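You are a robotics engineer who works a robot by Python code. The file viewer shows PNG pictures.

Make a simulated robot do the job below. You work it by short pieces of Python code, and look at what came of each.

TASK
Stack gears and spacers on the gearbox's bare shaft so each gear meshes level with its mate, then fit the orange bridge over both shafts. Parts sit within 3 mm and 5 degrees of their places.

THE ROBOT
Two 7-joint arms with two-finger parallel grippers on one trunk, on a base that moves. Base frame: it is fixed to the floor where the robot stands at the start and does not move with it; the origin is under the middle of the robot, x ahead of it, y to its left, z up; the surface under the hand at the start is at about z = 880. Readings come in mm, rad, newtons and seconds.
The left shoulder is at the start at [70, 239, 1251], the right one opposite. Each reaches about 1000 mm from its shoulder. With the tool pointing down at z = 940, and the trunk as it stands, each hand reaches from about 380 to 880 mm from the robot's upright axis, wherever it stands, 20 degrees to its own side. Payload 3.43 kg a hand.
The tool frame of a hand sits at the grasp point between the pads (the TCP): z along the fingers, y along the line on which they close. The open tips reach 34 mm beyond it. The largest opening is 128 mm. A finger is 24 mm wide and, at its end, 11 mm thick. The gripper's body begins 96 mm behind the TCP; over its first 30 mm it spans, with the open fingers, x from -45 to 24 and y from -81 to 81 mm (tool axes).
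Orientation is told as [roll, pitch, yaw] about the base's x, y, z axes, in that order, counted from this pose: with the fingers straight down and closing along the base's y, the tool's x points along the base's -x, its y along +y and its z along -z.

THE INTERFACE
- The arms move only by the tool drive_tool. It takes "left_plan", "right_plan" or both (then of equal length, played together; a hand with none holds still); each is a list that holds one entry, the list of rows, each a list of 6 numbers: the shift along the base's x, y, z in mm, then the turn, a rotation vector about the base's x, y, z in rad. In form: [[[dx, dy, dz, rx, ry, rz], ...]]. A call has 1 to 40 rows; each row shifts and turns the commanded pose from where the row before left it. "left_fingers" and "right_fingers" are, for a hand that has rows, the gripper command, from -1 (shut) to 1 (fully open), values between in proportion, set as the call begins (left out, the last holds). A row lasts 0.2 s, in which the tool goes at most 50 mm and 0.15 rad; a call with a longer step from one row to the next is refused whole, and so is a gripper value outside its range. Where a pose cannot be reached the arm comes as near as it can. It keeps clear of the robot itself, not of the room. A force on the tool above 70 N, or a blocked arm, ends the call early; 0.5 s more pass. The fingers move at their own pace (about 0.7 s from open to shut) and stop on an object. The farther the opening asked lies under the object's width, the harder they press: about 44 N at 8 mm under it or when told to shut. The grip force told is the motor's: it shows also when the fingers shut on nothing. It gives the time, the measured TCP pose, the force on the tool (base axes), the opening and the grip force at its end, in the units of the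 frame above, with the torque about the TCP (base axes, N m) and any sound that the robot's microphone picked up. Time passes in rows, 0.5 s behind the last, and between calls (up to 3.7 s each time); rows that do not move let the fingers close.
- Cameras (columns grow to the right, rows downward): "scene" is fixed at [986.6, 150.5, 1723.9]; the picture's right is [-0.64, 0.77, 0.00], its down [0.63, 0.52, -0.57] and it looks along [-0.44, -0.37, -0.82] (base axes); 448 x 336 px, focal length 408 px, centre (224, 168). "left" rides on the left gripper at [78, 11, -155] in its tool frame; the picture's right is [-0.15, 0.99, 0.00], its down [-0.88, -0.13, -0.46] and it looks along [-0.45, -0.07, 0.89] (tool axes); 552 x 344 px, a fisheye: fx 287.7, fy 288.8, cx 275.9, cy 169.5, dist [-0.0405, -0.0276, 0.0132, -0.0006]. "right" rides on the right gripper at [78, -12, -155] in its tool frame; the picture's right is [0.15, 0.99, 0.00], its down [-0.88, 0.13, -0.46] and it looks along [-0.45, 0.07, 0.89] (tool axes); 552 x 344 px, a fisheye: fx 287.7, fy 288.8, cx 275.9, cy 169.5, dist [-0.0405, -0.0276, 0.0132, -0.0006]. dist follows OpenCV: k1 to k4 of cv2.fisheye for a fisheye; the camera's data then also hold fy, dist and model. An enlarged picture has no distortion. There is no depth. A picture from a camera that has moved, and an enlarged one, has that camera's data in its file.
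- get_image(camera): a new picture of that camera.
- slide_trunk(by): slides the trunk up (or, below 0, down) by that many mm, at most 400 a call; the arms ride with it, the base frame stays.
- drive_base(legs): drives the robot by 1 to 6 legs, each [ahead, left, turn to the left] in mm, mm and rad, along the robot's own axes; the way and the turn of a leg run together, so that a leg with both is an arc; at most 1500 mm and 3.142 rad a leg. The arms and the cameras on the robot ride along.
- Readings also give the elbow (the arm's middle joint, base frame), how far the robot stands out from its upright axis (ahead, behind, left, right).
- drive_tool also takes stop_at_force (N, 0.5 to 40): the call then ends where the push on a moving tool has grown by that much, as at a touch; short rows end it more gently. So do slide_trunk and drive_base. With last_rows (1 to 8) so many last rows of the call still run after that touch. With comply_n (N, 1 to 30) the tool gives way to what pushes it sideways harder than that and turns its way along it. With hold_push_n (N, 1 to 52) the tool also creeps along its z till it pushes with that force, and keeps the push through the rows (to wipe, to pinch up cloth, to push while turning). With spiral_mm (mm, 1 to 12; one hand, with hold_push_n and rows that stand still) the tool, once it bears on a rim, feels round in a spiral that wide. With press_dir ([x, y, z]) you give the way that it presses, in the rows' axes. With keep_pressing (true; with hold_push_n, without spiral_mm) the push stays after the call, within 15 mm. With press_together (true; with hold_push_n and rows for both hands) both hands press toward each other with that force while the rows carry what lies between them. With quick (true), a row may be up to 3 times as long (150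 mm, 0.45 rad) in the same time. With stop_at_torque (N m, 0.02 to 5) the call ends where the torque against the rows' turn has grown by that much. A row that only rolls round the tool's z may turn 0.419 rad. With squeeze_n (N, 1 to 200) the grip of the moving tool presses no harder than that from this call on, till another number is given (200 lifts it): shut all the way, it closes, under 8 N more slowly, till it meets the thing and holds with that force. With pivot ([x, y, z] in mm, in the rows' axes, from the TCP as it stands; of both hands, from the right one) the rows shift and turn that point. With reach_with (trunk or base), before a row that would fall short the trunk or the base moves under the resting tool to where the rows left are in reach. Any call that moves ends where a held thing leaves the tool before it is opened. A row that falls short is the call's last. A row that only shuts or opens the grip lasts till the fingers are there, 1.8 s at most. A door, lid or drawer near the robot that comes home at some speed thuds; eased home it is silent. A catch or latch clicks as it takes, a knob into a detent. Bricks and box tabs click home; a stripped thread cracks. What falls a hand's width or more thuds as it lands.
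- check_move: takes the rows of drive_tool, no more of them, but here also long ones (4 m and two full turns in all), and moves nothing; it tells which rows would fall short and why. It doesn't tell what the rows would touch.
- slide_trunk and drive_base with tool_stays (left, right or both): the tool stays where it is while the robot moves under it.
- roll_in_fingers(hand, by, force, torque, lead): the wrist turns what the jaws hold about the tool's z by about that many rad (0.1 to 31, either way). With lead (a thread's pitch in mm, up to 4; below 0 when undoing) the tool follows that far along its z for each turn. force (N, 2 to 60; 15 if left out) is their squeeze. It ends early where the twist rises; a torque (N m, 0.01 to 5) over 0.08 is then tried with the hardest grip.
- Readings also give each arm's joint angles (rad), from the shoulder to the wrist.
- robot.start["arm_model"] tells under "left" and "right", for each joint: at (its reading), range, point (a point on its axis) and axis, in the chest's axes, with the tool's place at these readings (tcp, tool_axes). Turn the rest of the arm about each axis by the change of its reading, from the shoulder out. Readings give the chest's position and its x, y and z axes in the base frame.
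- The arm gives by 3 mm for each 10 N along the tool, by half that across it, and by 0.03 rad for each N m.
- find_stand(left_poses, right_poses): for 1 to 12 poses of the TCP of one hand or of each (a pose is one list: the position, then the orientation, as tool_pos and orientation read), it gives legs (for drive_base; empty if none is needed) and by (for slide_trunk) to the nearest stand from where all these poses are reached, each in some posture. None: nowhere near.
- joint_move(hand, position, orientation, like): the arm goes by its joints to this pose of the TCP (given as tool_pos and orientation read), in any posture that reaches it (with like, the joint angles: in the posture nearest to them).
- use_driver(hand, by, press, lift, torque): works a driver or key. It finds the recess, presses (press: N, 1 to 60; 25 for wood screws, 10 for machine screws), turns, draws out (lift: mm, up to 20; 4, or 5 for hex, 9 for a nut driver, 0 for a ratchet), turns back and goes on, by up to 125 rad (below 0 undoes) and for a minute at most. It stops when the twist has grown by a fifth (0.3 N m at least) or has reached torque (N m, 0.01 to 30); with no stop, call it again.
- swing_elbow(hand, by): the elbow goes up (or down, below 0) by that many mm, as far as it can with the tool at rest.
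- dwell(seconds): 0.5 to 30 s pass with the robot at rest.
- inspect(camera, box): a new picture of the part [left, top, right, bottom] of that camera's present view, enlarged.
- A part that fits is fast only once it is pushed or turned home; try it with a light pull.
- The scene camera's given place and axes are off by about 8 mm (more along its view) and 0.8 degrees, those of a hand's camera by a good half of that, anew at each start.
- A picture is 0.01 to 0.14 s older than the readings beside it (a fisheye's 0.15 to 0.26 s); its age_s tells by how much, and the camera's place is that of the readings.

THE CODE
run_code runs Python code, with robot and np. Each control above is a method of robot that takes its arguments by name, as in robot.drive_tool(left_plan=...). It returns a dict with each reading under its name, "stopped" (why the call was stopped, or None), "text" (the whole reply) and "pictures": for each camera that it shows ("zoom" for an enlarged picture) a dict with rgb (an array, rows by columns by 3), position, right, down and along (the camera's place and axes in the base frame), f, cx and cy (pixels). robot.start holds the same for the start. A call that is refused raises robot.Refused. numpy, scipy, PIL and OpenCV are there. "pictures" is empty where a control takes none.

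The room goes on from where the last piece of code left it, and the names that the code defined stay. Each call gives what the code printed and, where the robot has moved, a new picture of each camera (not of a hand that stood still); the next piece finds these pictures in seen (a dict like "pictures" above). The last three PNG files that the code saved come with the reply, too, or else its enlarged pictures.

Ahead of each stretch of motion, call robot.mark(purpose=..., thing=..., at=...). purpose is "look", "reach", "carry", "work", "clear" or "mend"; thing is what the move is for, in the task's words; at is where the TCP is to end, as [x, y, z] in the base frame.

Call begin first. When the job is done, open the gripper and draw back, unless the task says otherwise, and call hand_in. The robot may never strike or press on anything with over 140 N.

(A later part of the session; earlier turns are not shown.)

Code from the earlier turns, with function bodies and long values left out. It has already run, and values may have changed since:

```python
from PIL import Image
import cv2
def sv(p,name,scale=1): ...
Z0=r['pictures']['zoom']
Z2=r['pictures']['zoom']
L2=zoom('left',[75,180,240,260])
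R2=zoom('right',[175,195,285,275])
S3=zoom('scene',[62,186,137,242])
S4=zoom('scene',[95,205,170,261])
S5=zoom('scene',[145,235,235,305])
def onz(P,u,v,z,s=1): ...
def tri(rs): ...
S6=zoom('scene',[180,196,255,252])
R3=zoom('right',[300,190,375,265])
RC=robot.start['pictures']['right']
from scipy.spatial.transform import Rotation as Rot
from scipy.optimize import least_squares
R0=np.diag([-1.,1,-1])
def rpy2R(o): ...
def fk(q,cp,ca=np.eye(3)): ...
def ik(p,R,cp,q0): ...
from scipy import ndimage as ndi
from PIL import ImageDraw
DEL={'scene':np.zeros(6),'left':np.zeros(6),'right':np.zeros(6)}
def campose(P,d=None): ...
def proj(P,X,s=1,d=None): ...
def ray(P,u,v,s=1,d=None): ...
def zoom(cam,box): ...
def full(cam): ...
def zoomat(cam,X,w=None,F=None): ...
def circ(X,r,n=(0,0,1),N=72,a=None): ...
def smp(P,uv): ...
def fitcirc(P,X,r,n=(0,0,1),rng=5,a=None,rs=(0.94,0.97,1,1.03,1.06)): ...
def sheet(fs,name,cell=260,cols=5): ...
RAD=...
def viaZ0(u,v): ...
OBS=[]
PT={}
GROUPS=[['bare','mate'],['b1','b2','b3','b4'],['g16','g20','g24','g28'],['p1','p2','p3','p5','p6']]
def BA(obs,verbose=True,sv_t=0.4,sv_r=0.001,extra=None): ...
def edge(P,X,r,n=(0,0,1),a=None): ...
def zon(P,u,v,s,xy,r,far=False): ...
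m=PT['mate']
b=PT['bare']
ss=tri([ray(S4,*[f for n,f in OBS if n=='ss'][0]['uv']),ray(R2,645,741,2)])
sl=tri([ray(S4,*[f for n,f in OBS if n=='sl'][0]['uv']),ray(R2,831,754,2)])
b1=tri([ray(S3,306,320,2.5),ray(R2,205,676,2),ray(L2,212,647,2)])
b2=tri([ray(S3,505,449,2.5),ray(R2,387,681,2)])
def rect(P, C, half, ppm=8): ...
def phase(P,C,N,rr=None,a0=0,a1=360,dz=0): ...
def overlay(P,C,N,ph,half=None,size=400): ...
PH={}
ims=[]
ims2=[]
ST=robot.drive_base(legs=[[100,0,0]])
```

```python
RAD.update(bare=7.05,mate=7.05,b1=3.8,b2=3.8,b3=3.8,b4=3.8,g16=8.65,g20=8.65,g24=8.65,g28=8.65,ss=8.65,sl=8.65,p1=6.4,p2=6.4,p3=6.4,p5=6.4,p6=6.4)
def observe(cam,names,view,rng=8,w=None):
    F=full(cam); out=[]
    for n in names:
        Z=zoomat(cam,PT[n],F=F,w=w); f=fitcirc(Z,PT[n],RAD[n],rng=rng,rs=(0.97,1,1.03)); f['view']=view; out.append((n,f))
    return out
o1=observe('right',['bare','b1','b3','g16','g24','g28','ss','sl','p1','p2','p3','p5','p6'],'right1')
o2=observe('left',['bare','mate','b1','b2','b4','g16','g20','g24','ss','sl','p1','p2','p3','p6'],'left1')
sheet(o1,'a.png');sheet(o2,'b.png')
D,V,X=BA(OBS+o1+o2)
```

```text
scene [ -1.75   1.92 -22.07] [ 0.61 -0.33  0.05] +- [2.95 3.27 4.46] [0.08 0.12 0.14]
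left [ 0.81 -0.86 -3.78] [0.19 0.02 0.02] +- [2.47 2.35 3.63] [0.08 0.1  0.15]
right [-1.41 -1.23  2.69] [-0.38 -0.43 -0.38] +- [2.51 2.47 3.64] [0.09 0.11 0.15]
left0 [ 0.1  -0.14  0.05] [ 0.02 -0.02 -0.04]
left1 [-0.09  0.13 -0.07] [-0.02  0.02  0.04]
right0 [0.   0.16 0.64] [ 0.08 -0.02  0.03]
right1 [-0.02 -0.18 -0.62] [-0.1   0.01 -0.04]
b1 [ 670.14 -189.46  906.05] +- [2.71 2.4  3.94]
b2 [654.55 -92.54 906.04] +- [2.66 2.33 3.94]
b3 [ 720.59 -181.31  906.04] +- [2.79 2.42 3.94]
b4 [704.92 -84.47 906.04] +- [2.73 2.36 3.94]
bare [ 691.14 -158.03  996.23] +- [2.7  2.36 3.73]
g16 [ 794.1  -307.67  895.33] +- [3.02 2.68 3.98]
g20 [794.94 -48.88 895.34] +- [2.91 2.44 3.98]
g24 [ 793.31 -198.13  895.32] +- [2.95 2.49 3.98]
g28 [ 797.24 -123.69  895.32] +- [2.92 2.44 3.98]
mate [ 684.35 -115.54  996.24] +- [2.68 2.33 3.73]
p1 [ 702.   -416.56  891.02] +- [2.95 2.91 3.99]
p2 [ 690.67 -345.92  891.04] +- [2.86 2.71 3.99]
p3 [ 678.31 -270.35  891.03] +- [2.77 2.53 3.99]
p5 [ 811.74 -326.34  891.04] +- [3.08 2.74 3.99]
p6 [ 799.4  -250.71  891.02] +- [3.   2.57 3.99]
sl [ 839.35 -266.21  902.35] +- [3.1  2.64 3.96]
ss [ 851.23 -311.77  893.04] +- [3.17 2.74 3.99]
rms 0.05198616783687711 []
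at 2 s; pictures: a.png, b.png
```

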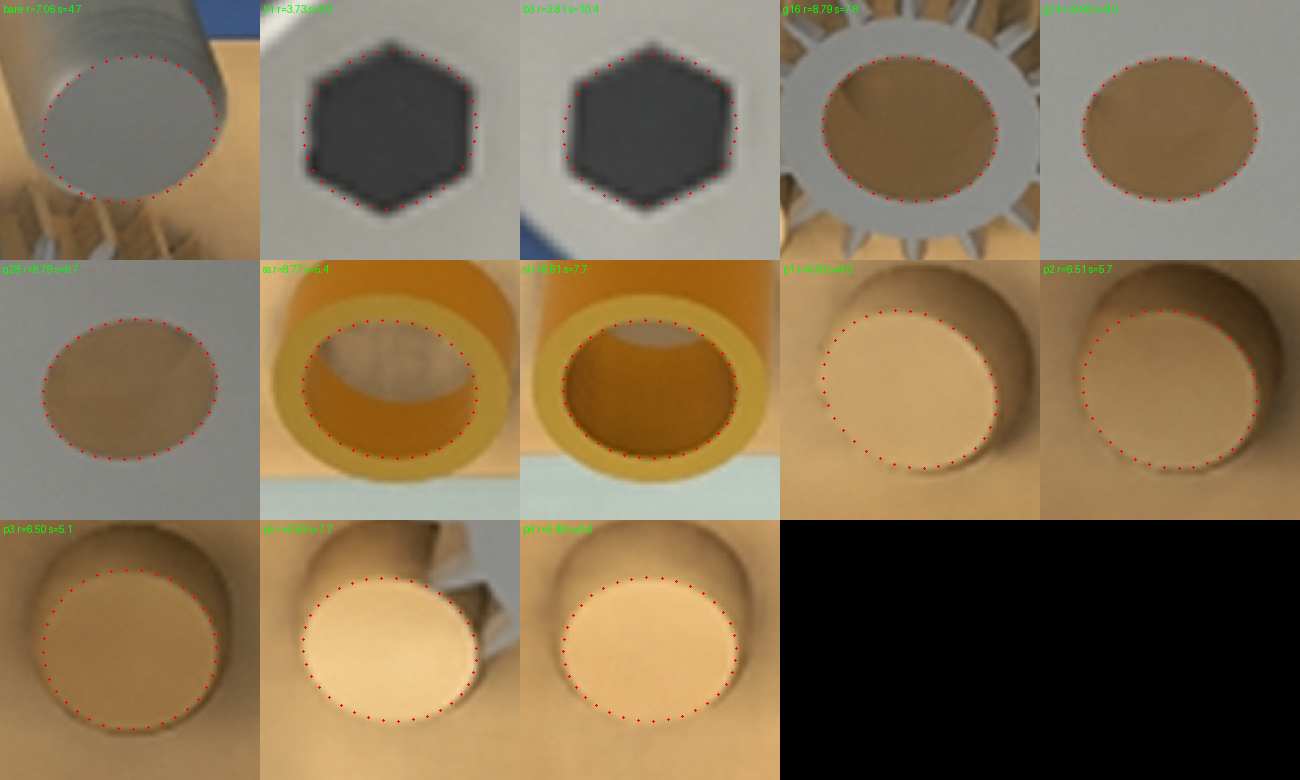

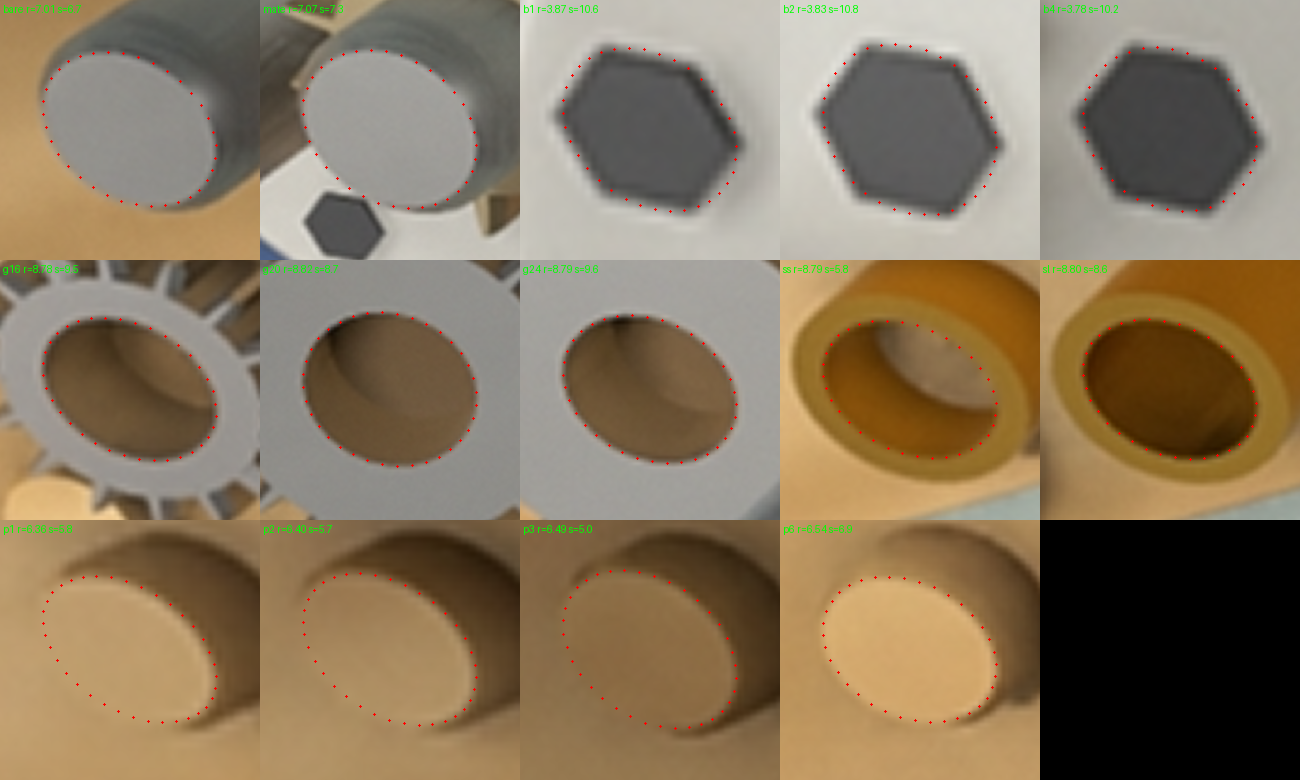

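```python
OBS+=o1+o2
D,V,X=BA(OBS,verbose=False,sv_t=0.5,sv_r=0.002); DEL.update(D);PT.update(X); print(PT['g16'],PT['bare'])
def pose(S=None):
    S=S or ST; return np.array(S['right_tool_pos'],float),rpy2R(S['right_orientation'])
def Ryaw(cd): return rpy2R([0,0,np.radians(cd-90)])
def fing(w): return float(np.clip(w/64-1,-1,1))
def path_rows(way,R1=None,vmax=42,wmax=0.13,blend=25,rot_span=(0,1),p0=None,Rs=None,nmin=2):
    p,R=pose()
    if p0 is not None: p=p0
    if Rs is not None: R=Rs
    W=[p]+[np.array(w,float) for w in way]; pts=[W[0]]
    for i in range(1,len(W)-1):
        a=W[i-1]-W[i];b=W[i+1]-W[i];la=np.linalg.norm(a);lb=np.linalg.norm(b)
        A=W[i]+a/la*min(blend,la/2);B=W[i]+b/lb*min(blend,lb/2)
        for t in np.linspace(0,1,12): pts.append((1-t)**2*A+2*t*(1-t)*W[i]+t*t*B)
    pts.append(W[-1]);pts=np.array(pts);L=np.r_[0,np.cumsum(np.linalg.norm(np.diff(pts,axis=0),axis=1))]
    rv=np.zeros(3) if R1 is None else Rot.from_matrix(R1@R.T).as_rotvec()
    for n in range(nmin,41):
        k=np.arange(n); v=np.minimum(1,np.minimum((k+0.7)/2.2,(n-1-k+0.5)/2.5)); s=np.r_[0,np.cumsum(v)]/v.sum()
        P=np.stack([np.interp(s*L[-1],L,pts[:,j]) for j in range(3)],1); dp=np.diff(P,axis=0)
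        sr=np.clip((s-rot_span[0])/(rot_span[1]-rot_span[0]),0,1); dr=np.outer(np.diff(sr),rv)
        if np.linalg.norm(dp,axis=1).max()<=vmax and np.linalg.norm(dr,axis=1).max()<=wmax: break
    return np.hstack([dp,dr]).tolist()
def show(S):
    print('pos',S['right_tool_pos'],'rpy',np.degrees(S['right_orientation']),'F',S['right_force'],'T',S['right_wrist_torque'],'w',S['right_width'],'g',S['right_grip_force'],'stop',S['stopped'])
    std=('time','left_','right_tool_pos','right_orientation','right_force:','right_wrist','right_width','right_grip','right_joint','right_elbow','trunk travel','robot x','stands out','chest')
    for l in S['text'].splitlines():
        if not l.startswith(std): print('  ',l)
def drive(rows,**k):
    global ST
    ST=robot.drive_tool(right_plan=[rows],**k); show(ST); return ST
tg=[PT['g16'][0],PT['g16'][1],985]
rows=path_rows([[tg[0]-15,tg[1],1060],tg],Ryaw(17.4),blend=60)
print(len(rows),robot.check_move(right_plan=[rows])['text'])
robot.mark(purpose='reach',thing='smallest gear',at=[float(v) for v in tg])
drive(rows,right_fingers=fing(52)); print(ST['text'])
```

```text
[ 794.45 -307.74  895.  ] [ 691.37 -158.03  995.98]
12 every row is in reach
pos [792.2, -306.3, 987.9] rpy [ -0.4   -0.06 -72.82] F [0.2, -0.6, 0.4] T [0.03, -0.01, -0.01] w 51.7 g 0.0 stop None
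   right joints allow a turn about the tool's z of: [4.189, -1.745]
time: 5.5
left_tool_pos: [652.3, 106.0, 1208.7]
left_orientation: [0.002, 0.002, 0.0]
left_force: [0.6, -0.4, -0.1]
left_wrist_torque: [-0.02, -0.06, 0.01]
left_width: 128.1
left_grip_force: 0.1
left_joint angles: [1.759, 0.482, -1.281, 1.792, -1.316, 1.895, -1.763]
left_elbow: [554.0, 409.3, 1333.2]
right_tool_pos: [792.2, -306.3, 987.9]
right_orientation: [-0.007, -0.001, -1.271]
right_force: [0.2, -0.6, 0.4]
right_wrist_torque: [0.03, -0.01, -0.01]
right_width: 51.7
right_grip_force: 0.0
right_joint angles: [1.545, 0.724, -1.59, 1.435, -1.588, 1.536, -1.161]
right_elbow: [514.0, -499.5, 1242.9]
right joints allow a turn about the tool's z of: [4.189, -1.745]
trunk travel left (down, up): [-731.0, 209.0]
robot x, y, heading: [98.2, 2.1, 0.002]
stands out: [763.0, 299.0, 484.0, 574.0]
chest position: [104.8, -1.1, 1250.6]
chest axes: [[1.0, 0.0, -0.0046], [0.0, 1.0, 0.0006], [0.0046, -0.0006, 1.0]]
at 5 s; pictures: scene, right
```

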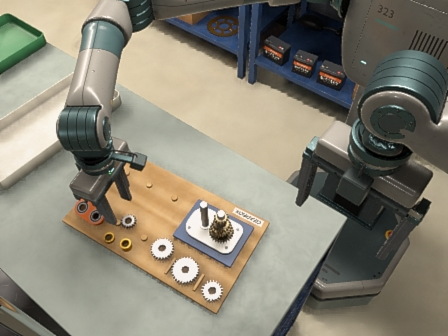

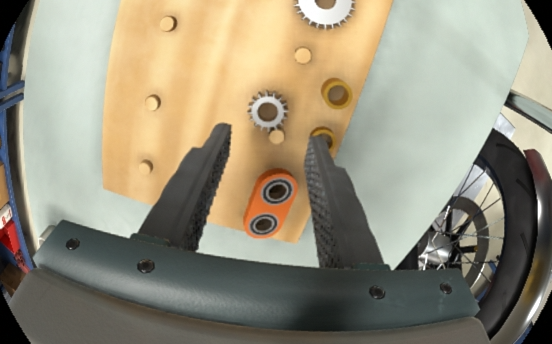

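```python
r=robot.get_image(camera='right'); print(r['text'], r.keys())
for P,S in [(RC,robot.start),(ST['pictures']['right'],ST),(r['pictures']['right'],ST)]:
    p,R=pose(S); print(R.T@(P['position']-p), (R.T@P['along'])*100,(R.T@P['right'])*100)
print(o1[0][1]['P']['position'],o1[0][1]['P']['along']*100)
o3=observe('right',['g16','sl','p1','p2','p3','p5','p6'],'right2',rng=45)
sheet(o3,'a.png')
D,V,X=BA(OBS+o3,sv_t=0.5,sv_r=0.002)
```

```text
taken dict_keys(['stopped', 'text', 'taken', 'pictures'])
Traceback (most recent call last):
  File "code15", line 3, in <module>
    for P,S in [(RC,robot.start),(ST['pictures']['right'],ST),(r['pictures']['right'],ST)]:
                                  ~~~~~~~~~~~~~~^^^^^^^^^
KeyError: 'right'
at 5 s; pictures: none, as the robot has not moved
```

```python
for P,S in [(RC,robot.start),(seen['right'],ST),(r['pictures']['right'],ST)]:
    p,R=pose(S); print(R.T@(P['position']-p), (R.T@P['along'])*100,(R.T@P['right'])*100)
print(o1[0][1]['P']['position'],o1[0][1]['P']['along']*100)
o3=observe('right',['g16','sl','p1','p2','p3','p5','p6'],'right2',rng=45)
sheet(o3,'a.png')
D,V,X=BA(OBS+o3,sv_t=0.5,sv_r=0.002)
```

```text
[  77.52  -11.77 -155.86] [-45.18   6.62  88.96] [14.51 98.94  0.01]
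[  77.72  -11.25 -155.9 ] [-45.17   6.86  88.95] [14.73 98.91 -0.17]
[  77.72  -11.25 -155.9 ] [-45.17   6.86  88.95] [14.73 98.91 -0.17]
[ 468.3 -286.2 1367.8] [ 44.71   6.73 -89.19]
scene [  -1.69  -61.46 -100.78] [ 0.68 -0.34 -0.18] +- [ 2.87 14.41 21.41] [0.09 0.14 0.16]
left [ -3.99  48.54 -99.75] [ 0.12  0.19 -0.16] +- [ 2.32 11.7  22.69] [0.11 0.12 0.18]
right [ -1.83  49.3  -90.15] [-0.54 -0.16 -0.55] +- [ 1.31 11.62 22.62] [0.12 0.13 0.18]
left0 [-0.17  0.25  0.29] [-0.03  0.01 -0.06]
left1 [ 0.09 -0.1  -0.4 ] [0.05 0.01 0.04]
right0 [0.03 1.36 0.97] [ 0.05 -0.04 -0.02]
right1 [ 0.26 -0.49 -1.55] [-0.12  0.05 -0.06]
right2 [-0.35 -0.22  0.05] [ 0.   -0.03  0.02]
b1 [ 669.65 -188.34 1021.28] +- [ 1.33  1.38 25.22]
b2 [ 653.93  -93.11 1021.28] +- [ 1.57  1.68 25.22]
b3 [ 719.26 -180.06 1021.29] +- [ 1.37  1.44 25.22]
b4 [ 703.46  -84.92 1021.28] +- [ 1.6   1.74 25.22]
bare [ 690.19 -157.56 1109.71] +- [ 1.38  1.46 25.24]
g16 [ 792.01 -303.81 1011.02] +- [ 1.21  1.23 25.22]
g20 [ 791.9   -49.43 1011.04] +- [ 1.76  1.94 25.22]
g24 [ 790.8  -196.17 1011.02] +- [ 1.41  1.49 25.22]
g28 [ 794.45 -122.97 1011.03] +- [ 1.58  1.71 25.22]
mate [ 683.36 -115.77 1109.72] +- [ 1.49  1.59 25.24]
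p1 [ 701.75 -411.05 1006.75] +- [ 0.97  0.95 25.22]
p2 [ 690.35 -341.84 1006.75] +- [ 1.03  1.03 25.22]
p3 [ 677.99 -267.73 1006.71] +- [ 1.16  1.18 25.22]
p5 [ 809.46 -321.98 1006.74] +- [ 1.22  1.22 25.22]
p6 [ 797.03 -247.79 1006.73] +- [ 1.32  1.36 25.22]
sl [ 836.2  -262.83 1017.92] +- [ 1.35  1.39 25.22]
ss [ 848.11 -307.53 1008.8 ] +- [ 1.32  1.33 25.22]
rms 0.71836441603929 [('g16', 'right2', array([-2.26, -3.  ])), ('sl', 'right2', array([5.43, 1.33])), ('p1', 'right2', array([0.1 , 4.32])), ('p2', 'right2', array([ 2.34, -0.07])), ('p3', 'right2', array([ 0.01, -1.02])), ('p5', 'right2', array([-0.79,  0.  ])), ('p6', 'right2', array([-0.77,  0.01]))]
at 5 s; pictures: a.png
```

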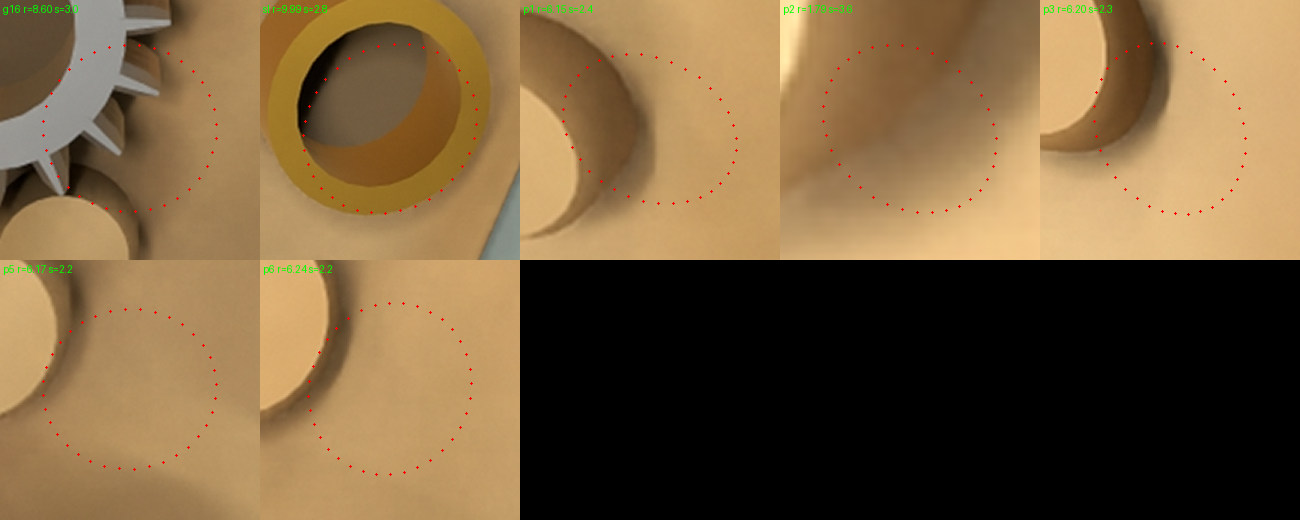

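```python
def observe_px(cam,px,view,rng=12,w=None):
    F=full(cam); out=[]
    for n,(u,v) in px.items():
        X=onz(F,u,v,PT[n][2]); print(n,X-PT[n])
        Z=zoomat(cam,X,F=F,w=w); f=fitcirc(Z,X,RAD[n],rng=rng); f['view']=view; out.append((n,f))
    return out
o3=observe_px('right',dict(g16=(267,110),sl=(338,95),p1=(145,168),p2=(151,102),p3=(166,23),p5=(276,136),p6=(302,55)),'right2')
sheet(o3,'a.png')
D,V,X=BA(OBS+o3,sv_t=0.5,sv_r=0.002)
```

```text
g16 [-15.93   4.51   0.  ]
sl [-13.46   4.59   0.  ]
p1 [-16.66   1.22   0.  ]
p2 [-18.13   3.58   0.  ]
p3 [-18.54   4.49   0.  ]
p5 [-15.01   2.93   0.  ]
p6 [-15.45   4.88   0.  ]
scene [ 2.71 -1.9  -8.21] [ 0.62 -0.26  0.12] +- [2.31 2.43 3.76] [0.08 0.12 0.14]
left [-1.2  -1.94 -4.  ] [0.12 0.01 0.09] +- [1.94 2.01 3.28] [0.1  0.11 0.16]
right [6.08 0.16 4.84] [-0.4  -0.43 -0.28] +- [1.17 1.7  3.09] [0.09 0.12 0.15]
left0 [0.16 0.2  0.4 ] [-0.04 -0.   -0.05]
left1 [-0.19 -0.25 -0.44] [0.05 0.   0.06]
right0 [0.01 1.47 0.56] [ 0.04 -0.05  0.01]
right1 [ 0.01 -0.87 -1.91] [-0.13 -0.   -0.05]
right2 [ 0.08 -0.17  0.48] [0.03 0.01 0.01]
b1 [ 665.61 -184.14  916.81] +- [1.1  1.19 3.46]
b2 [650.57 -89.51 916.81] +- [1.3  1.41 3.46]
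b3 [ 714.9  -176.25  916.81] +- [1.15 1.24 3.46]
b4 [699.76 -81.7  916.81] +- [1.34 1.45 3.46]
bare [ 686.17 -153.53 1004.79] +- [1.15 1.25 3.4 ]
g16 [ 786.43 -299.67  906.44] +- [1.05 1.09 3.47]
g20 [787.71 -47.06 906.44] +- [1.5  1.6  3.47]
g24 [ 785.86 -192.75  906.43] +- [1.21 1.27 3.47]
g28 [ 789.84 -120.1   906.43] +- [1.35 1.43 3.47]
mate [ 679.62 -112.04 1004.81] +- [1.24 1.34 3.4 ]
p1 [ 696.39 -405.8   902.22] +- [0.83 0.89 3.47]
p2 [ 685.41 -336.84  902.24] +- [0.87 0.95 3.47]
p3 [ 673.47 -263.06  902.23] +- [0.96 1.05 3.47]
p5 [ 803.63 -317.94  902.24] +- [1.06 1.08 3.47]
p6 [ 791.73 -244.07  902.22] +- [1.14 1.18 3.47]
sl [ 830.69 -259.26  913.3 ] +- [1.18 1.2  3.46]
ss [ 842.2  -303.75  904.22] +- [1.15 1.16 3.47]
rms 0.0527209992804303 []
at 5 s; pictures: a.png
```

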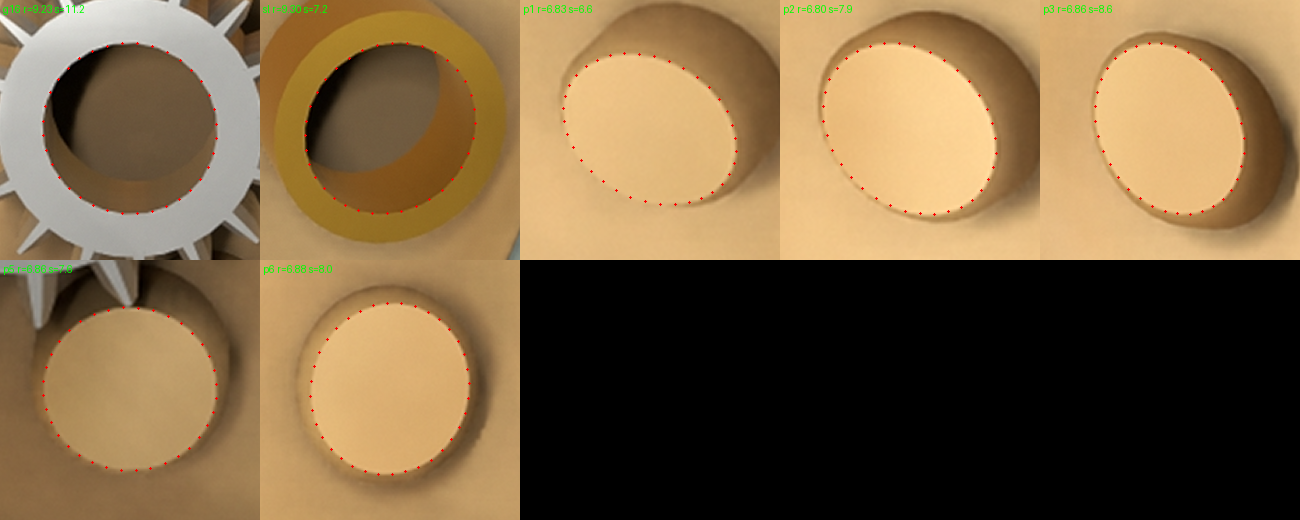

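```python
OBS+=o3; DEL.update(D);PT.update(X)
T1=zoom('right',[180,100,268,188]);T2=zoom('right',[276,110,364,198])
def tipdraw(P,s=2,w=None,S=None):
    p,R=pose(S); w=w or ST['right_width']
    im=Image.fromarray(P['rgb']); im=im.resize((int(im.width*s),int(im.height*s)),Image.LANCZOS); im=im.point(lambda v:255*(v/255)**0.7); d=ImageDraw.Draw(im)
    for sg in (-1,1):
        q=proj(P,p+np.array([[12,sg*w/2,-20],[12,sg*w/2,34],[-12,sg*w/2,34],[-12,sg*w/2,-20]])@R.T,s)
        d.line([tuple(a) for a in q],fill=(255,0,0))
    return im
tipdraw(T1).save('a.png');tipdraw(T2).save('b.png')
T3=zoomat('scene',pose()[0]-[0,0,15]); tipdraw(T3,2.5).save('c.png')
```

```text
at 5 s; pictures: a.png, b.png, c.png
```

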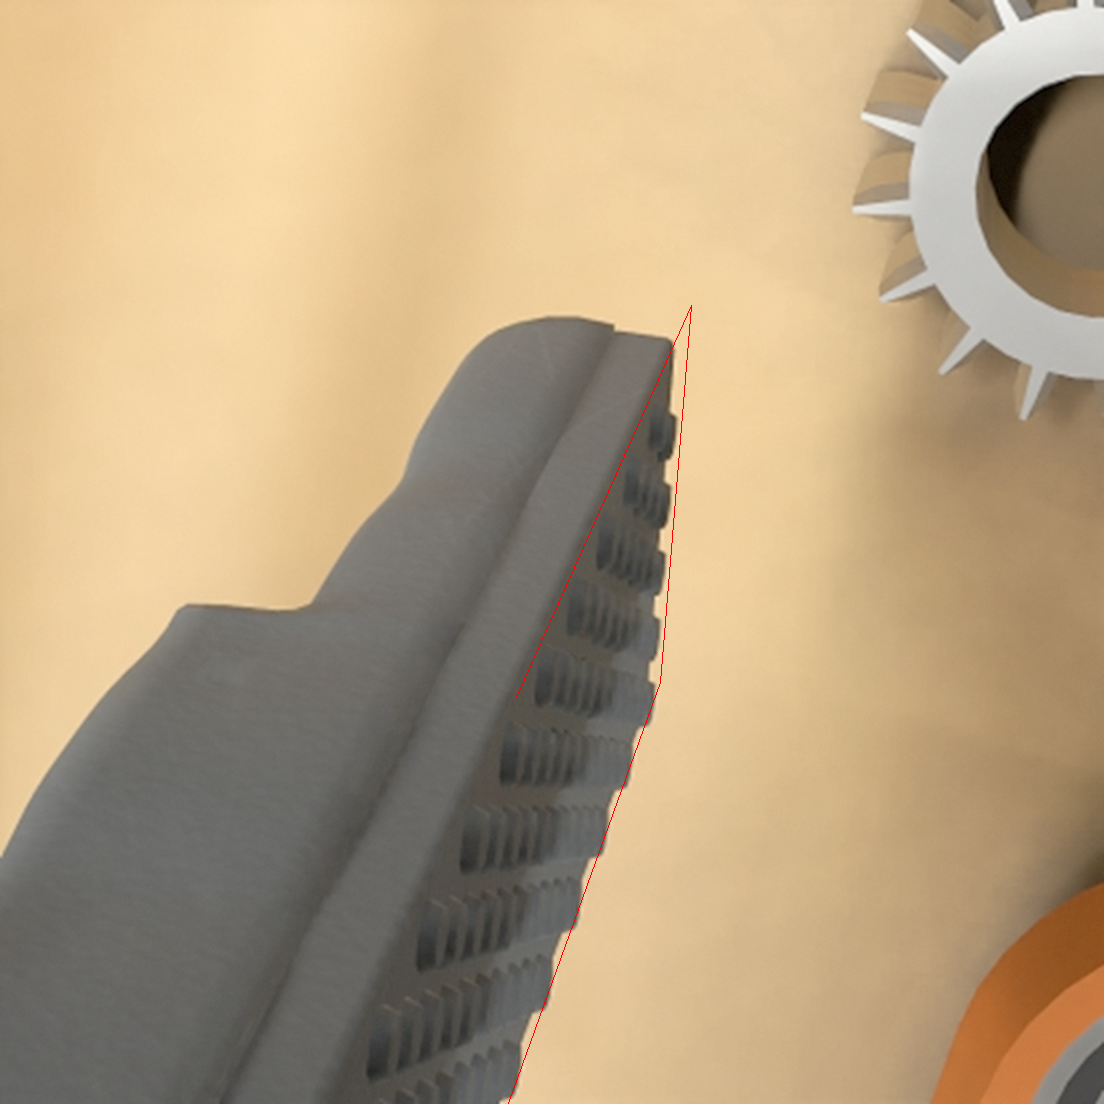

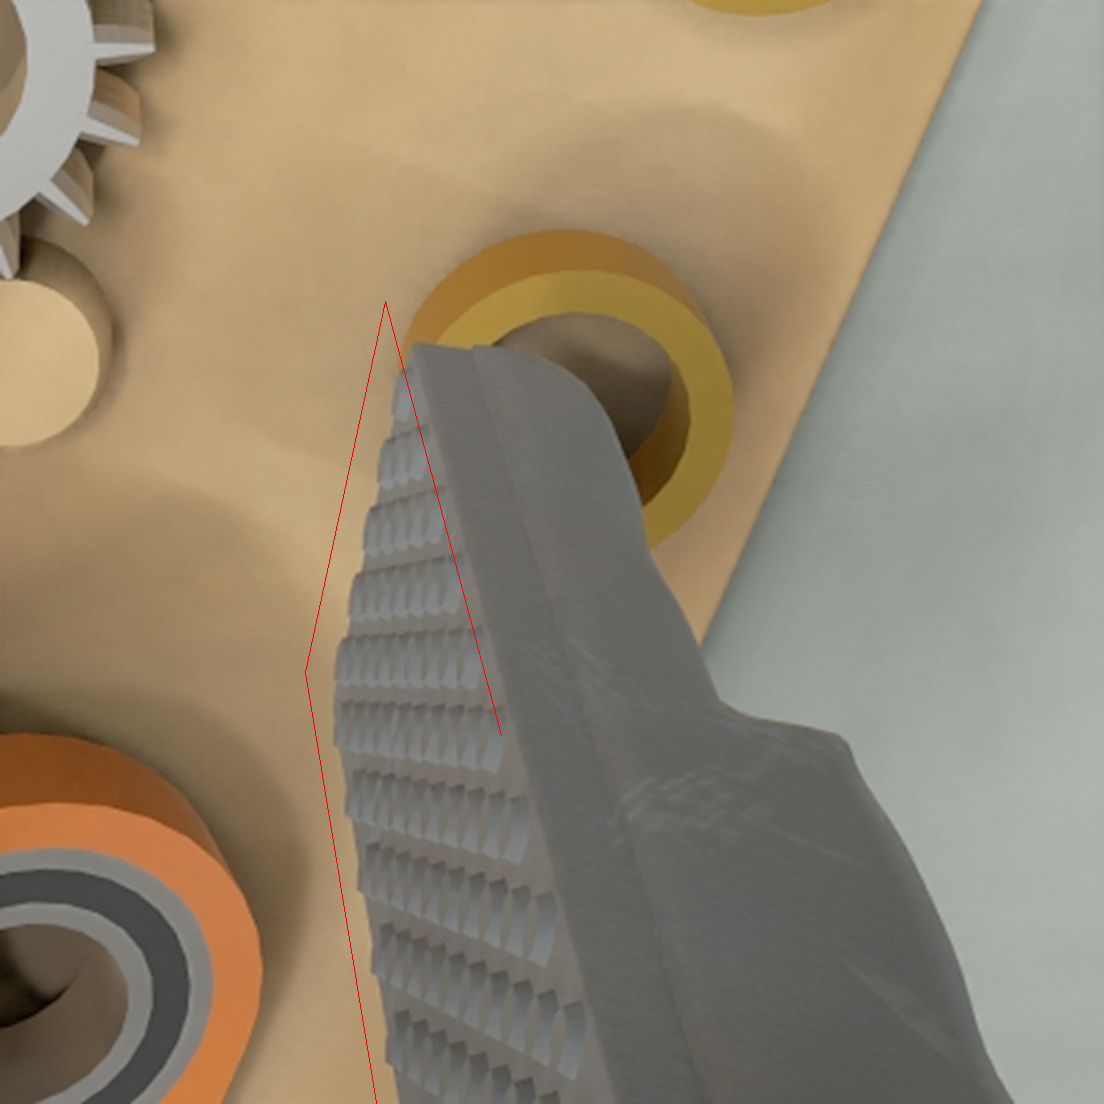

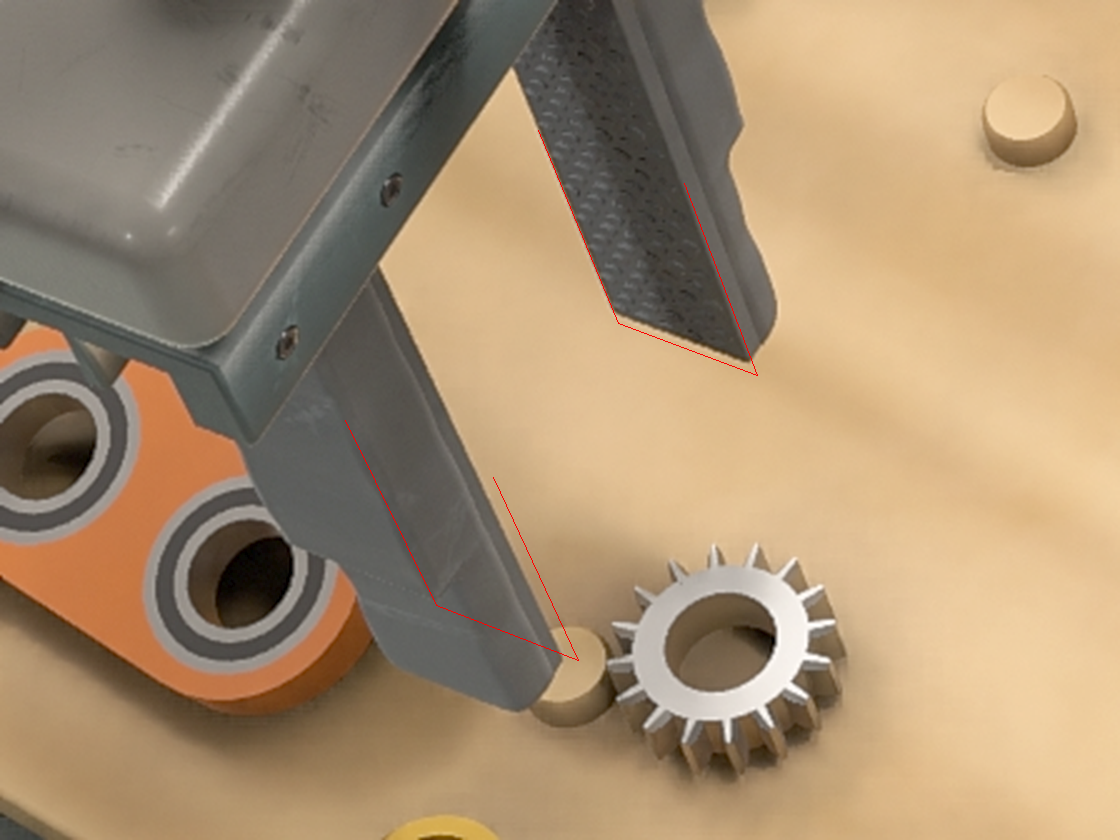

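```python
r_=np.array([0.1461,0.9893,0]);a_=np.array([-0.4517,0.0667,0.8896]);r_/=np.linalg.norm(r_);a_-=r_*(a_@r_);a_/=np.linalg.norm(a_)
M0=np.stack([r_,np.cross(a_,r_),a_],1); c0=np.array([77.6,-11.55,-155.9])
def toolpose(P):
    o,M=campose(P,np.zeros(6)); R=M@M0.T; return o-R@c0,R
print(toolpose(T1)[0],toolpose(RC)[0],toolpose(o1[0][1]['P'])[0])
o4=observe('left',['bare','mate','b1','b2','b4','g20','g24','p2','p3','p6'],'left2',rng=12)
print([round(f['score'],1) for n,f in o4],o4[0][1]['P']['position'],o2[0][1]['P']['position'])
TIPS=[(T1,T1,51.7,1,-1,673,340,2,.15),(T2,T2,51.7,1,1,413,342,2,.15),(Z2,Z2,128,-1,1,787,78,2,.5),(RC,RC,128,1,-1,178.5,118,1,.7),(RC,RC,128,1,1,362,144,1,.7),
(T3,T1,51.7,-1,-1,613,313,2.5,.4),(T3,T1,51.7,1,-1,749,361,2.5,.4),(T3,T1,51.7,1,1,562,662,2.5,.4)]
def BA(obs,verbose=True,sv_t=0.3,sv_r=0.0008):
    names=sorted({n for n,_ in obs}); views=sorted({f['view'] for _,f in obs if f['P']['cam']!='scene'}); cams=['scene','left','right']
    def un(x):
        D={c:x[6*i:6*i+6] for i,c in enumerate(cams)}; k=18
        V={v:x[k+6*i:k+6*i+6] for i,v in enumerate(views)}; k+=6*len(views)
        X={n:x[k+3*i:k+3*i+3] for i,n in enumerate(names)}
        return D,V,X
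    TP=[toolpose(t[1]) for t in TIPS]
    def res(x):
        D,V,X=un(x); r=[]
        for n,f in obs:
            P=f['P']; d=D[P['cam']]+V.get(f['view'],0)
            dist=np.linalg.norm(X[n]-P['position'])
            r+=list((proj(P,X[n],d=d)[0]-f['uv'])/P['f']*dist/f.get('sig',0.12))
        xa,e,zt=x[-3:]
        for (P,_,w,sx,sy,u,v,s,sg),(p,R) in zip(TIPS,TP):
            Q=p+R@np.array([sx*xa,sy*(w/2+e),zt])
            r+=list((proj(P,Q,s,d=D[P['cam']])[0]-[u,v])/s/P['f']*np.linalg.norm(Q-P['position'])/sg)
        r+=[(xa-11.7)/0.5,(e-0.7)/0.5,(zt-33.8)/0.3]
        for c in cams:
            k=1 if c=='scene' else 0.55
            r+=list(D[c][:3]/(k*np.array([7,7,12])))+list(D[c][3:]/(k*0.012))
        for v in views:
            k=5 if v in('right1','left1') else 1
            r+=list(V[v][:3]/sv_t/k)+list(V[v][3:]/sv_r/k)
        for g in GROUPS:
            z=np.array([X[n][2] for n in g if n in X]); r+=list((z-z.mean())/0.05)
        return np.array(r)
    x0=np.r_[np.concatenate([DEL[c] for c in cams]),np.zeros(6*len(views)),np.concatenate([PT[n] for n in names]),11.7,.7,33.8]
    xs=np.r_[np.tile([1,1,1,.002,.002,.002],3+len(views)),np.ones(3*len(names)+3)]
    s=least_squares(res,x0,x_scale=xs,loss='soft_l1',f_scale=2.0,max_nfev=15)
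    D,V,X=un(s.x); sd=np.sqrt(np.diag(np.linalg.inv(s.jac.T@s.jac))); Ds,Vs,Xs=un(sd)
    if verbose:
        for c in cams: print(c,D[c][:3],np.degrees(D[c][3:]),'+-',Ds[c][:3],np.degrees(Ds[c][3:]))
        for v in views: print(v,V[v][:3],np.degrees(V[v][3:]))
        for n in names: print(n,X[n],'+-',Xs[n])
        rr=s.fun[:2*len(obs)].reshape(-1,2)*0.12
        print('rms',np.sqrt((rr**2).mean()),[(n,f['view'],e.round(2)) for (n,f),e in zip(obs,rr) if np.linalg.norm(e)>0.3])
        print('tips',s.x[-3:],s.fun[2*len(obs):2*len(obs)+2*len(TIPS)],'C',np.linalg.norm(X['bare']-X['mate']))
    return D,V,X
D,V,X=BA(OBS+o4)
```

```text
[ 792.78 -305.99  987.92] [ 444.5  -274.71 1212.36] [ 545.09 -274.56 1211.51]
[np.float64(7.6), np.float64(8.2), np.float64(12.2), np.float64(11.6), np.float64(10.2), np.float64(8.6), np.float64(8.7), np.float64(6.3), np.float64(6.6), np.float64(7.2)] [ 575.4  115.5 1365. ] [ 578.2  116.3 1365.1]
scene [ 4.31 -1.52 -8.7 ] [ 0.58 -0.27  0.05] +- [1.45 1.2  1.72] [0.07 0.09 0.08]
left [ 0.99 -2.24 -2.94] [0.2  0.02 0.02] +- [0.8  0.83 1.33] [0.06 0.07 0.09]
right [ 6.38 -1.81  6.25] [-0.39 -0.41 -0.34] +- [0.25 0.36 1.02] [0.07 0.07 0.08]
left0 [-0.22 -0.14  0.03] [ 0.02 -0.03 -0.01]
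left1 [-1.21 -2.3  -1.55] [-0.07  0.07  0.07]
left2 [0.3  0.19 0.02] [-0.01  0.03  0.01]
right0 [0.06 1.   0.  ] [-0.05 -0.   -0.01]
right1 [ 0.21 -1.46 -2.54] [-0.25  0.04 -0.06]
right2 [-0.05 -0.09  0.11] [ 0.01 -0.    0.  ]
b1 [ 664.87 -183.08  914.5 ] +- [0.31 0.41 0.82]
b2 [649.54 -88.27 914.5 ] +- [0.41 0.5  0.82]
b3 [ 714.19 -175.12  914.51] +- [0.29 0.44 0.82]
b4 [698.87 -80.36 914.5 ] +- [0.4  0.53 0.82]
bare [ 685.26 -152.45 1002.68] +- [0.33 0.42 0.84]
g16 [ 786.05 -298.69  904.22] +- [0.22 0.41 0.82]
g20 [787.02 -45.49 904.23] +- [0.42 0.61 0.82]
g24 [ 785.34 -191.55  904.22] +- [0.26 0.47 0.82]
g28 [ 789.25 -118.69  904.21] +- [0.34 0.54 0.82]
mate [ 678.64 -110.92 1002.7 ] +- [0.38 0.46 0.84]
p1 [ 695.9  -405.13  899.95] +- [0.3  0.35 0.81]
p2 [ 684.85 -336.05  899.97] +- [0.25 0.34 0.81]
p3 [ 672.78 -262.12  899.95] +- [0.26 0.36 0.81]
p5 [ 803.33 -316.97  899.98] +- [0.24 0.41 0.81]
p6 [ 791.3  -243.    899.97] +- [0.23 0.44 0.81]
sl [ 830.37 -258.14  911.15] +- [0.24 0.46 0.82]
ss [ 841.98 -302.69  902.06] +- [0.26 0.46 0.82]
rms 0.0547697710758697 []
tips [11.57  1.23 34.27] [-0.   -0.4   0.28  0.03 -0.62 -0.54  0.   -0.21 -0.36 -0.26  0.74  0.61 -0.22  1.37 -0.31  0.07] C 42.057295907898784
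at 5 s; pictures: 080_zoom.png, 081_zoom.png, 082_zoom.png
```

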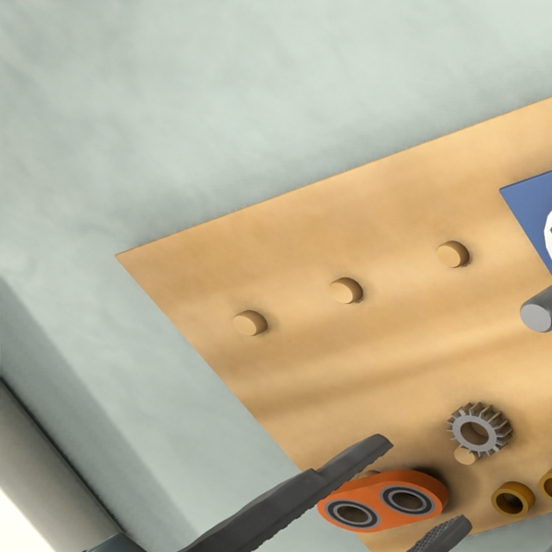

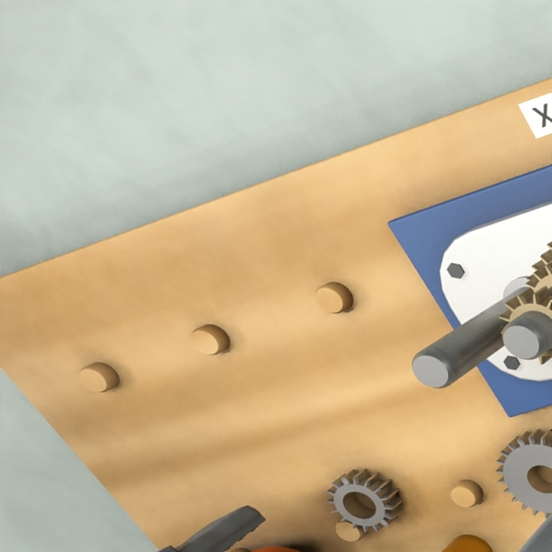

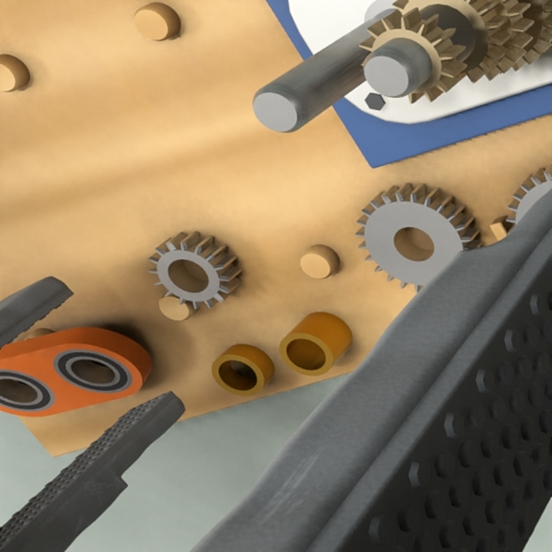

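```python
OBS+=o4; DEL.update(D);PT.update(X)
r_=np.array([0.1456,0.9893,0]);a_=np.array([-0.4518,0.0665,0.8896]);r_/=np.linalg.norm(r_);a_-=r_*(a_@r_);a_/=np.linalg.norm(a_)
M0=np.stack([r_,np.cross(a_,r_),a_],1); c0=np.array([77.52,-11.72,-155.86])
D,V,X=BA(OBS,verbose=False); DEL.update(D);PT.update(X)
def pose(S=None):
    if S is not None: return np.array(S['right_tool_pos'],float),rpy2R(S['right_orientation'])
    return toolpose(full('right'))
def where():
    p,R=pose(); print('settled',p,np.degrees(Rot.from_matrix(R@R0).as_euler('xyz')),'tip',p+R[:,2]*34); return p,R
print(PT['g16'],phase(o3[0][1]['P'],PT['g16'],16))
tg=[float(PT['g16'][0]),float(PT['g16'][1]),929.5]
rows=path_rows([[tg[0],tg[1],960],tg],Ryaw(17.4),vmax=18,blend=10)
robot.mark(purpose='reach',thing='smallest gear',at=tg)
drive(rows,right_fingers=fing(46)); where()
o5=observe('right',['g16','p1','p2','p3','p6'],'right3',rng=15)
sheet(o5,'a.png')
D,V,X=BA(OBS+o5)
```

```text
[ 786.13 -298.78  904.07] (np.float64(6.58), np.float64(23.3))
pos [784.8, -301.8, 935.9] rpy [ -0.17   0.06 -72.31] F [3.3, -2.1, 15.7] T [-0.06, 0.34, 0.1] w 45.4 g 0.2 stop None
   right joints allow a turn about the tool's z of: [4.189, -1.745]
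settled [ 784.65 -300.65  935.78] [ -0.07   0.18 -72.27] tip [ 784.58 -300.55  901.78]
scene [ 4.42 -1.35 -9.04] [ 0.59 -0.28  0.07] +- [1.44 1.17 1.65] [0.07 0.09 0.07]
left [ 1.09 -2.57 -3.09] [0.18 0.01 0.04] +- [0.78 0.81 1.28] [0.06 0.07 0.08]
right [ 6.74 -1.87  5.78] [-0.44 -0.45 -0.32] +- [0.24 0.31 0.95] [0.06 0.07 0.08]
left0 [-0.19 -0.11  0.04] [ 0.02 -0.03 -0.02]
left1 [-1.05 -1.84 -1.33] [-0.03  0.05  0.06]
left2 [0.4  0.4  0.14] [-0.    0.02  0.01]
right0 [-0.01  0.8   0.18] [ 0.   -0.01 -0.  ]
right1 [ 0.14 -1.03 -2.35] [-0.15  0.03 -0.06]
right2 [-0.34 -0.11  0.66] [ 0.01 -0.01 -0.  ]
right3 [ 0.7  -0.16 -0.48] [0.   0.01 0.02]
b1 [ 664.81 -183.17  914.28] +- [0.29 0.39 0.76]
b2 [649.52 -88.3  914.28] +- [0.4  0.48 0.76]
b3 [ 714.18 -175.23  914.29] +- [0.28 0.42 0.76]
b4 [698.88 -80.4  914.28] +- [0.39 0.5  0.76]
bare [ 685.25 -152.49 1002.53] +- [0.32 0.4  0.78]
g16 [ 786.13 -298.96  903.96] +- [0.22 0.4  0.76]
g20 [787.1  -45.55 903.97] +- [0.41 0.59 0.76]
g24 [ 785.37 -191.72  903.96] +- [0.25 0.45 0.76]
g28 [ 789.3  -118.82  903.95] +- [0.33 0.52 0.76]
mate [ 678.63 -110.94 1002.55] +- [0.37 0.44 0.78]
p1 [ 695.8  -405.43  899.71] +- [0.28 0.34 0.76]
p2 [ 684.75 -336.28  899.74] +- [0.24 0.33 0.75]
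p3 [ 672.72 -262.32  899.71] +- [0.24 0.35 0.75]
p5 [ 803.34 -317.24  899.74] +- [0.23 0.4  0.76]
p6 [ 791.26 -243.19  899.74] +- [0.22 0.42 0.76]
sl [ 830.41 -258.36  910.88] +- [0.24 0.45 0.77]
ss [ 842.01 -302.97  901.77] +- [0.25 0.45 0.77]
rms 0.1989073007087499 [('g16', 'right3', array([-2.34, -0.59])), ('p6', 'right3', array([0.51, 0.15]))]
tips [11.67  1.19 33.62] [-0.16 -0.08  0.2   0.05 -0.63 -0.13 -0.08 -0.1  -0.29 -0.28  0.26  0.29 -0.18  1.19 -0.13 -0.16] C 42.072776759055124
at 7 s; pictures: scene, right, a.png
```

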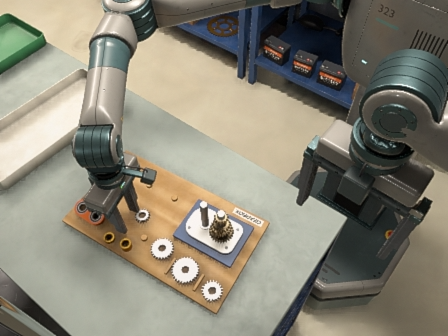

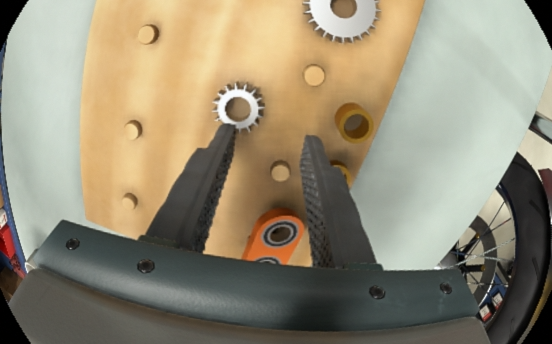

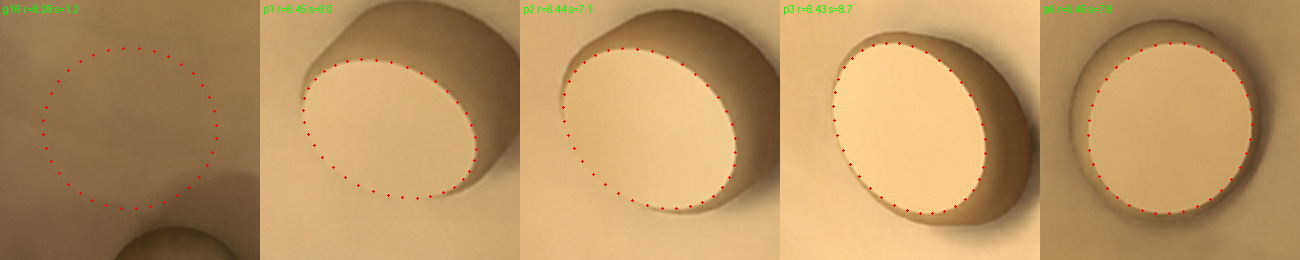

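```python
print(np.array(rows)*[1,1,1,57.3,57.3,57.3]); print(ST['text'])
A=zoom('right',[190,65,330,205]); B=zoomat('scene',[775,-290,905]); C=zoomat('left',[775,-290,905],w=60)
sv(A,'a.png',2);sv(B,'b.png',2.5);sv(C,'c.png',2)
```

```text
[[ -1.13   1.17  -4.62   0.01  -0.02   0.01]
 [ -2.74   2.84 -11.23   0.03  -0.05   0.03]
 [ -2.65   2.74 -14.89   0.04  -0.07   0.03]
 [ -0.31   0.32 -15.39   0.04  -0.07   0.03]
 [  0.     0.    -9.24   0.02  -0.04   0.02]
 [  0.     0.    -3.08   0.01  -0.01   0.01]]
time: 6.9
left_tool_pos: [651.8, 104.9, 1211.2]
left_orientation: [0.0, 0.0, 0.0]
left_force: [1.5, 0.9, 0.3]
left_wrist_torque: [0.02, -0.03, 0.01]
left_width: 128.1
left_grip_force: 0.1
left_joint angles: [1.758, 0.482, -1.281, 1.792, -1.318, 1.894, -1.765]
left_elbow: [554.0, 409.3, 1333.2]
right_tool_pos: [784.8, -301.8, 935.9]
right_orientation: [-0.003, 0.001, -1.262]
right_force: [3.3, -2.1, 15.7]
right_wrist_torque: [-0.06, 0.34, 0.1]
right_width: 45.4
right_grip_force: 0.2
right_joint angles: [1.466, 0.724, -1.602, 1.445, -1.635, 1.459, -1.152]
right_elbow: [509.9, -498.0, 1216.5]
right joints allow a turn about the tool's z of: [4.189, -1.745]
trunk travel left (down, up): [-731.0, 209.0]
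robot x, y, heading: [98.3, 2.1, 0.002]
stands out: [755.0, 299.0, 485.0, 574.0]
chest position: [102.3, -0.2, 1251.1]
chest axes: [[1.0, -0.0001, -0.0031], [0.0001, 1.0, 0.0001], [0.0031, -0.0001, 1.0]]
at 7 s; pictures: a.png, b.png, c.png
```

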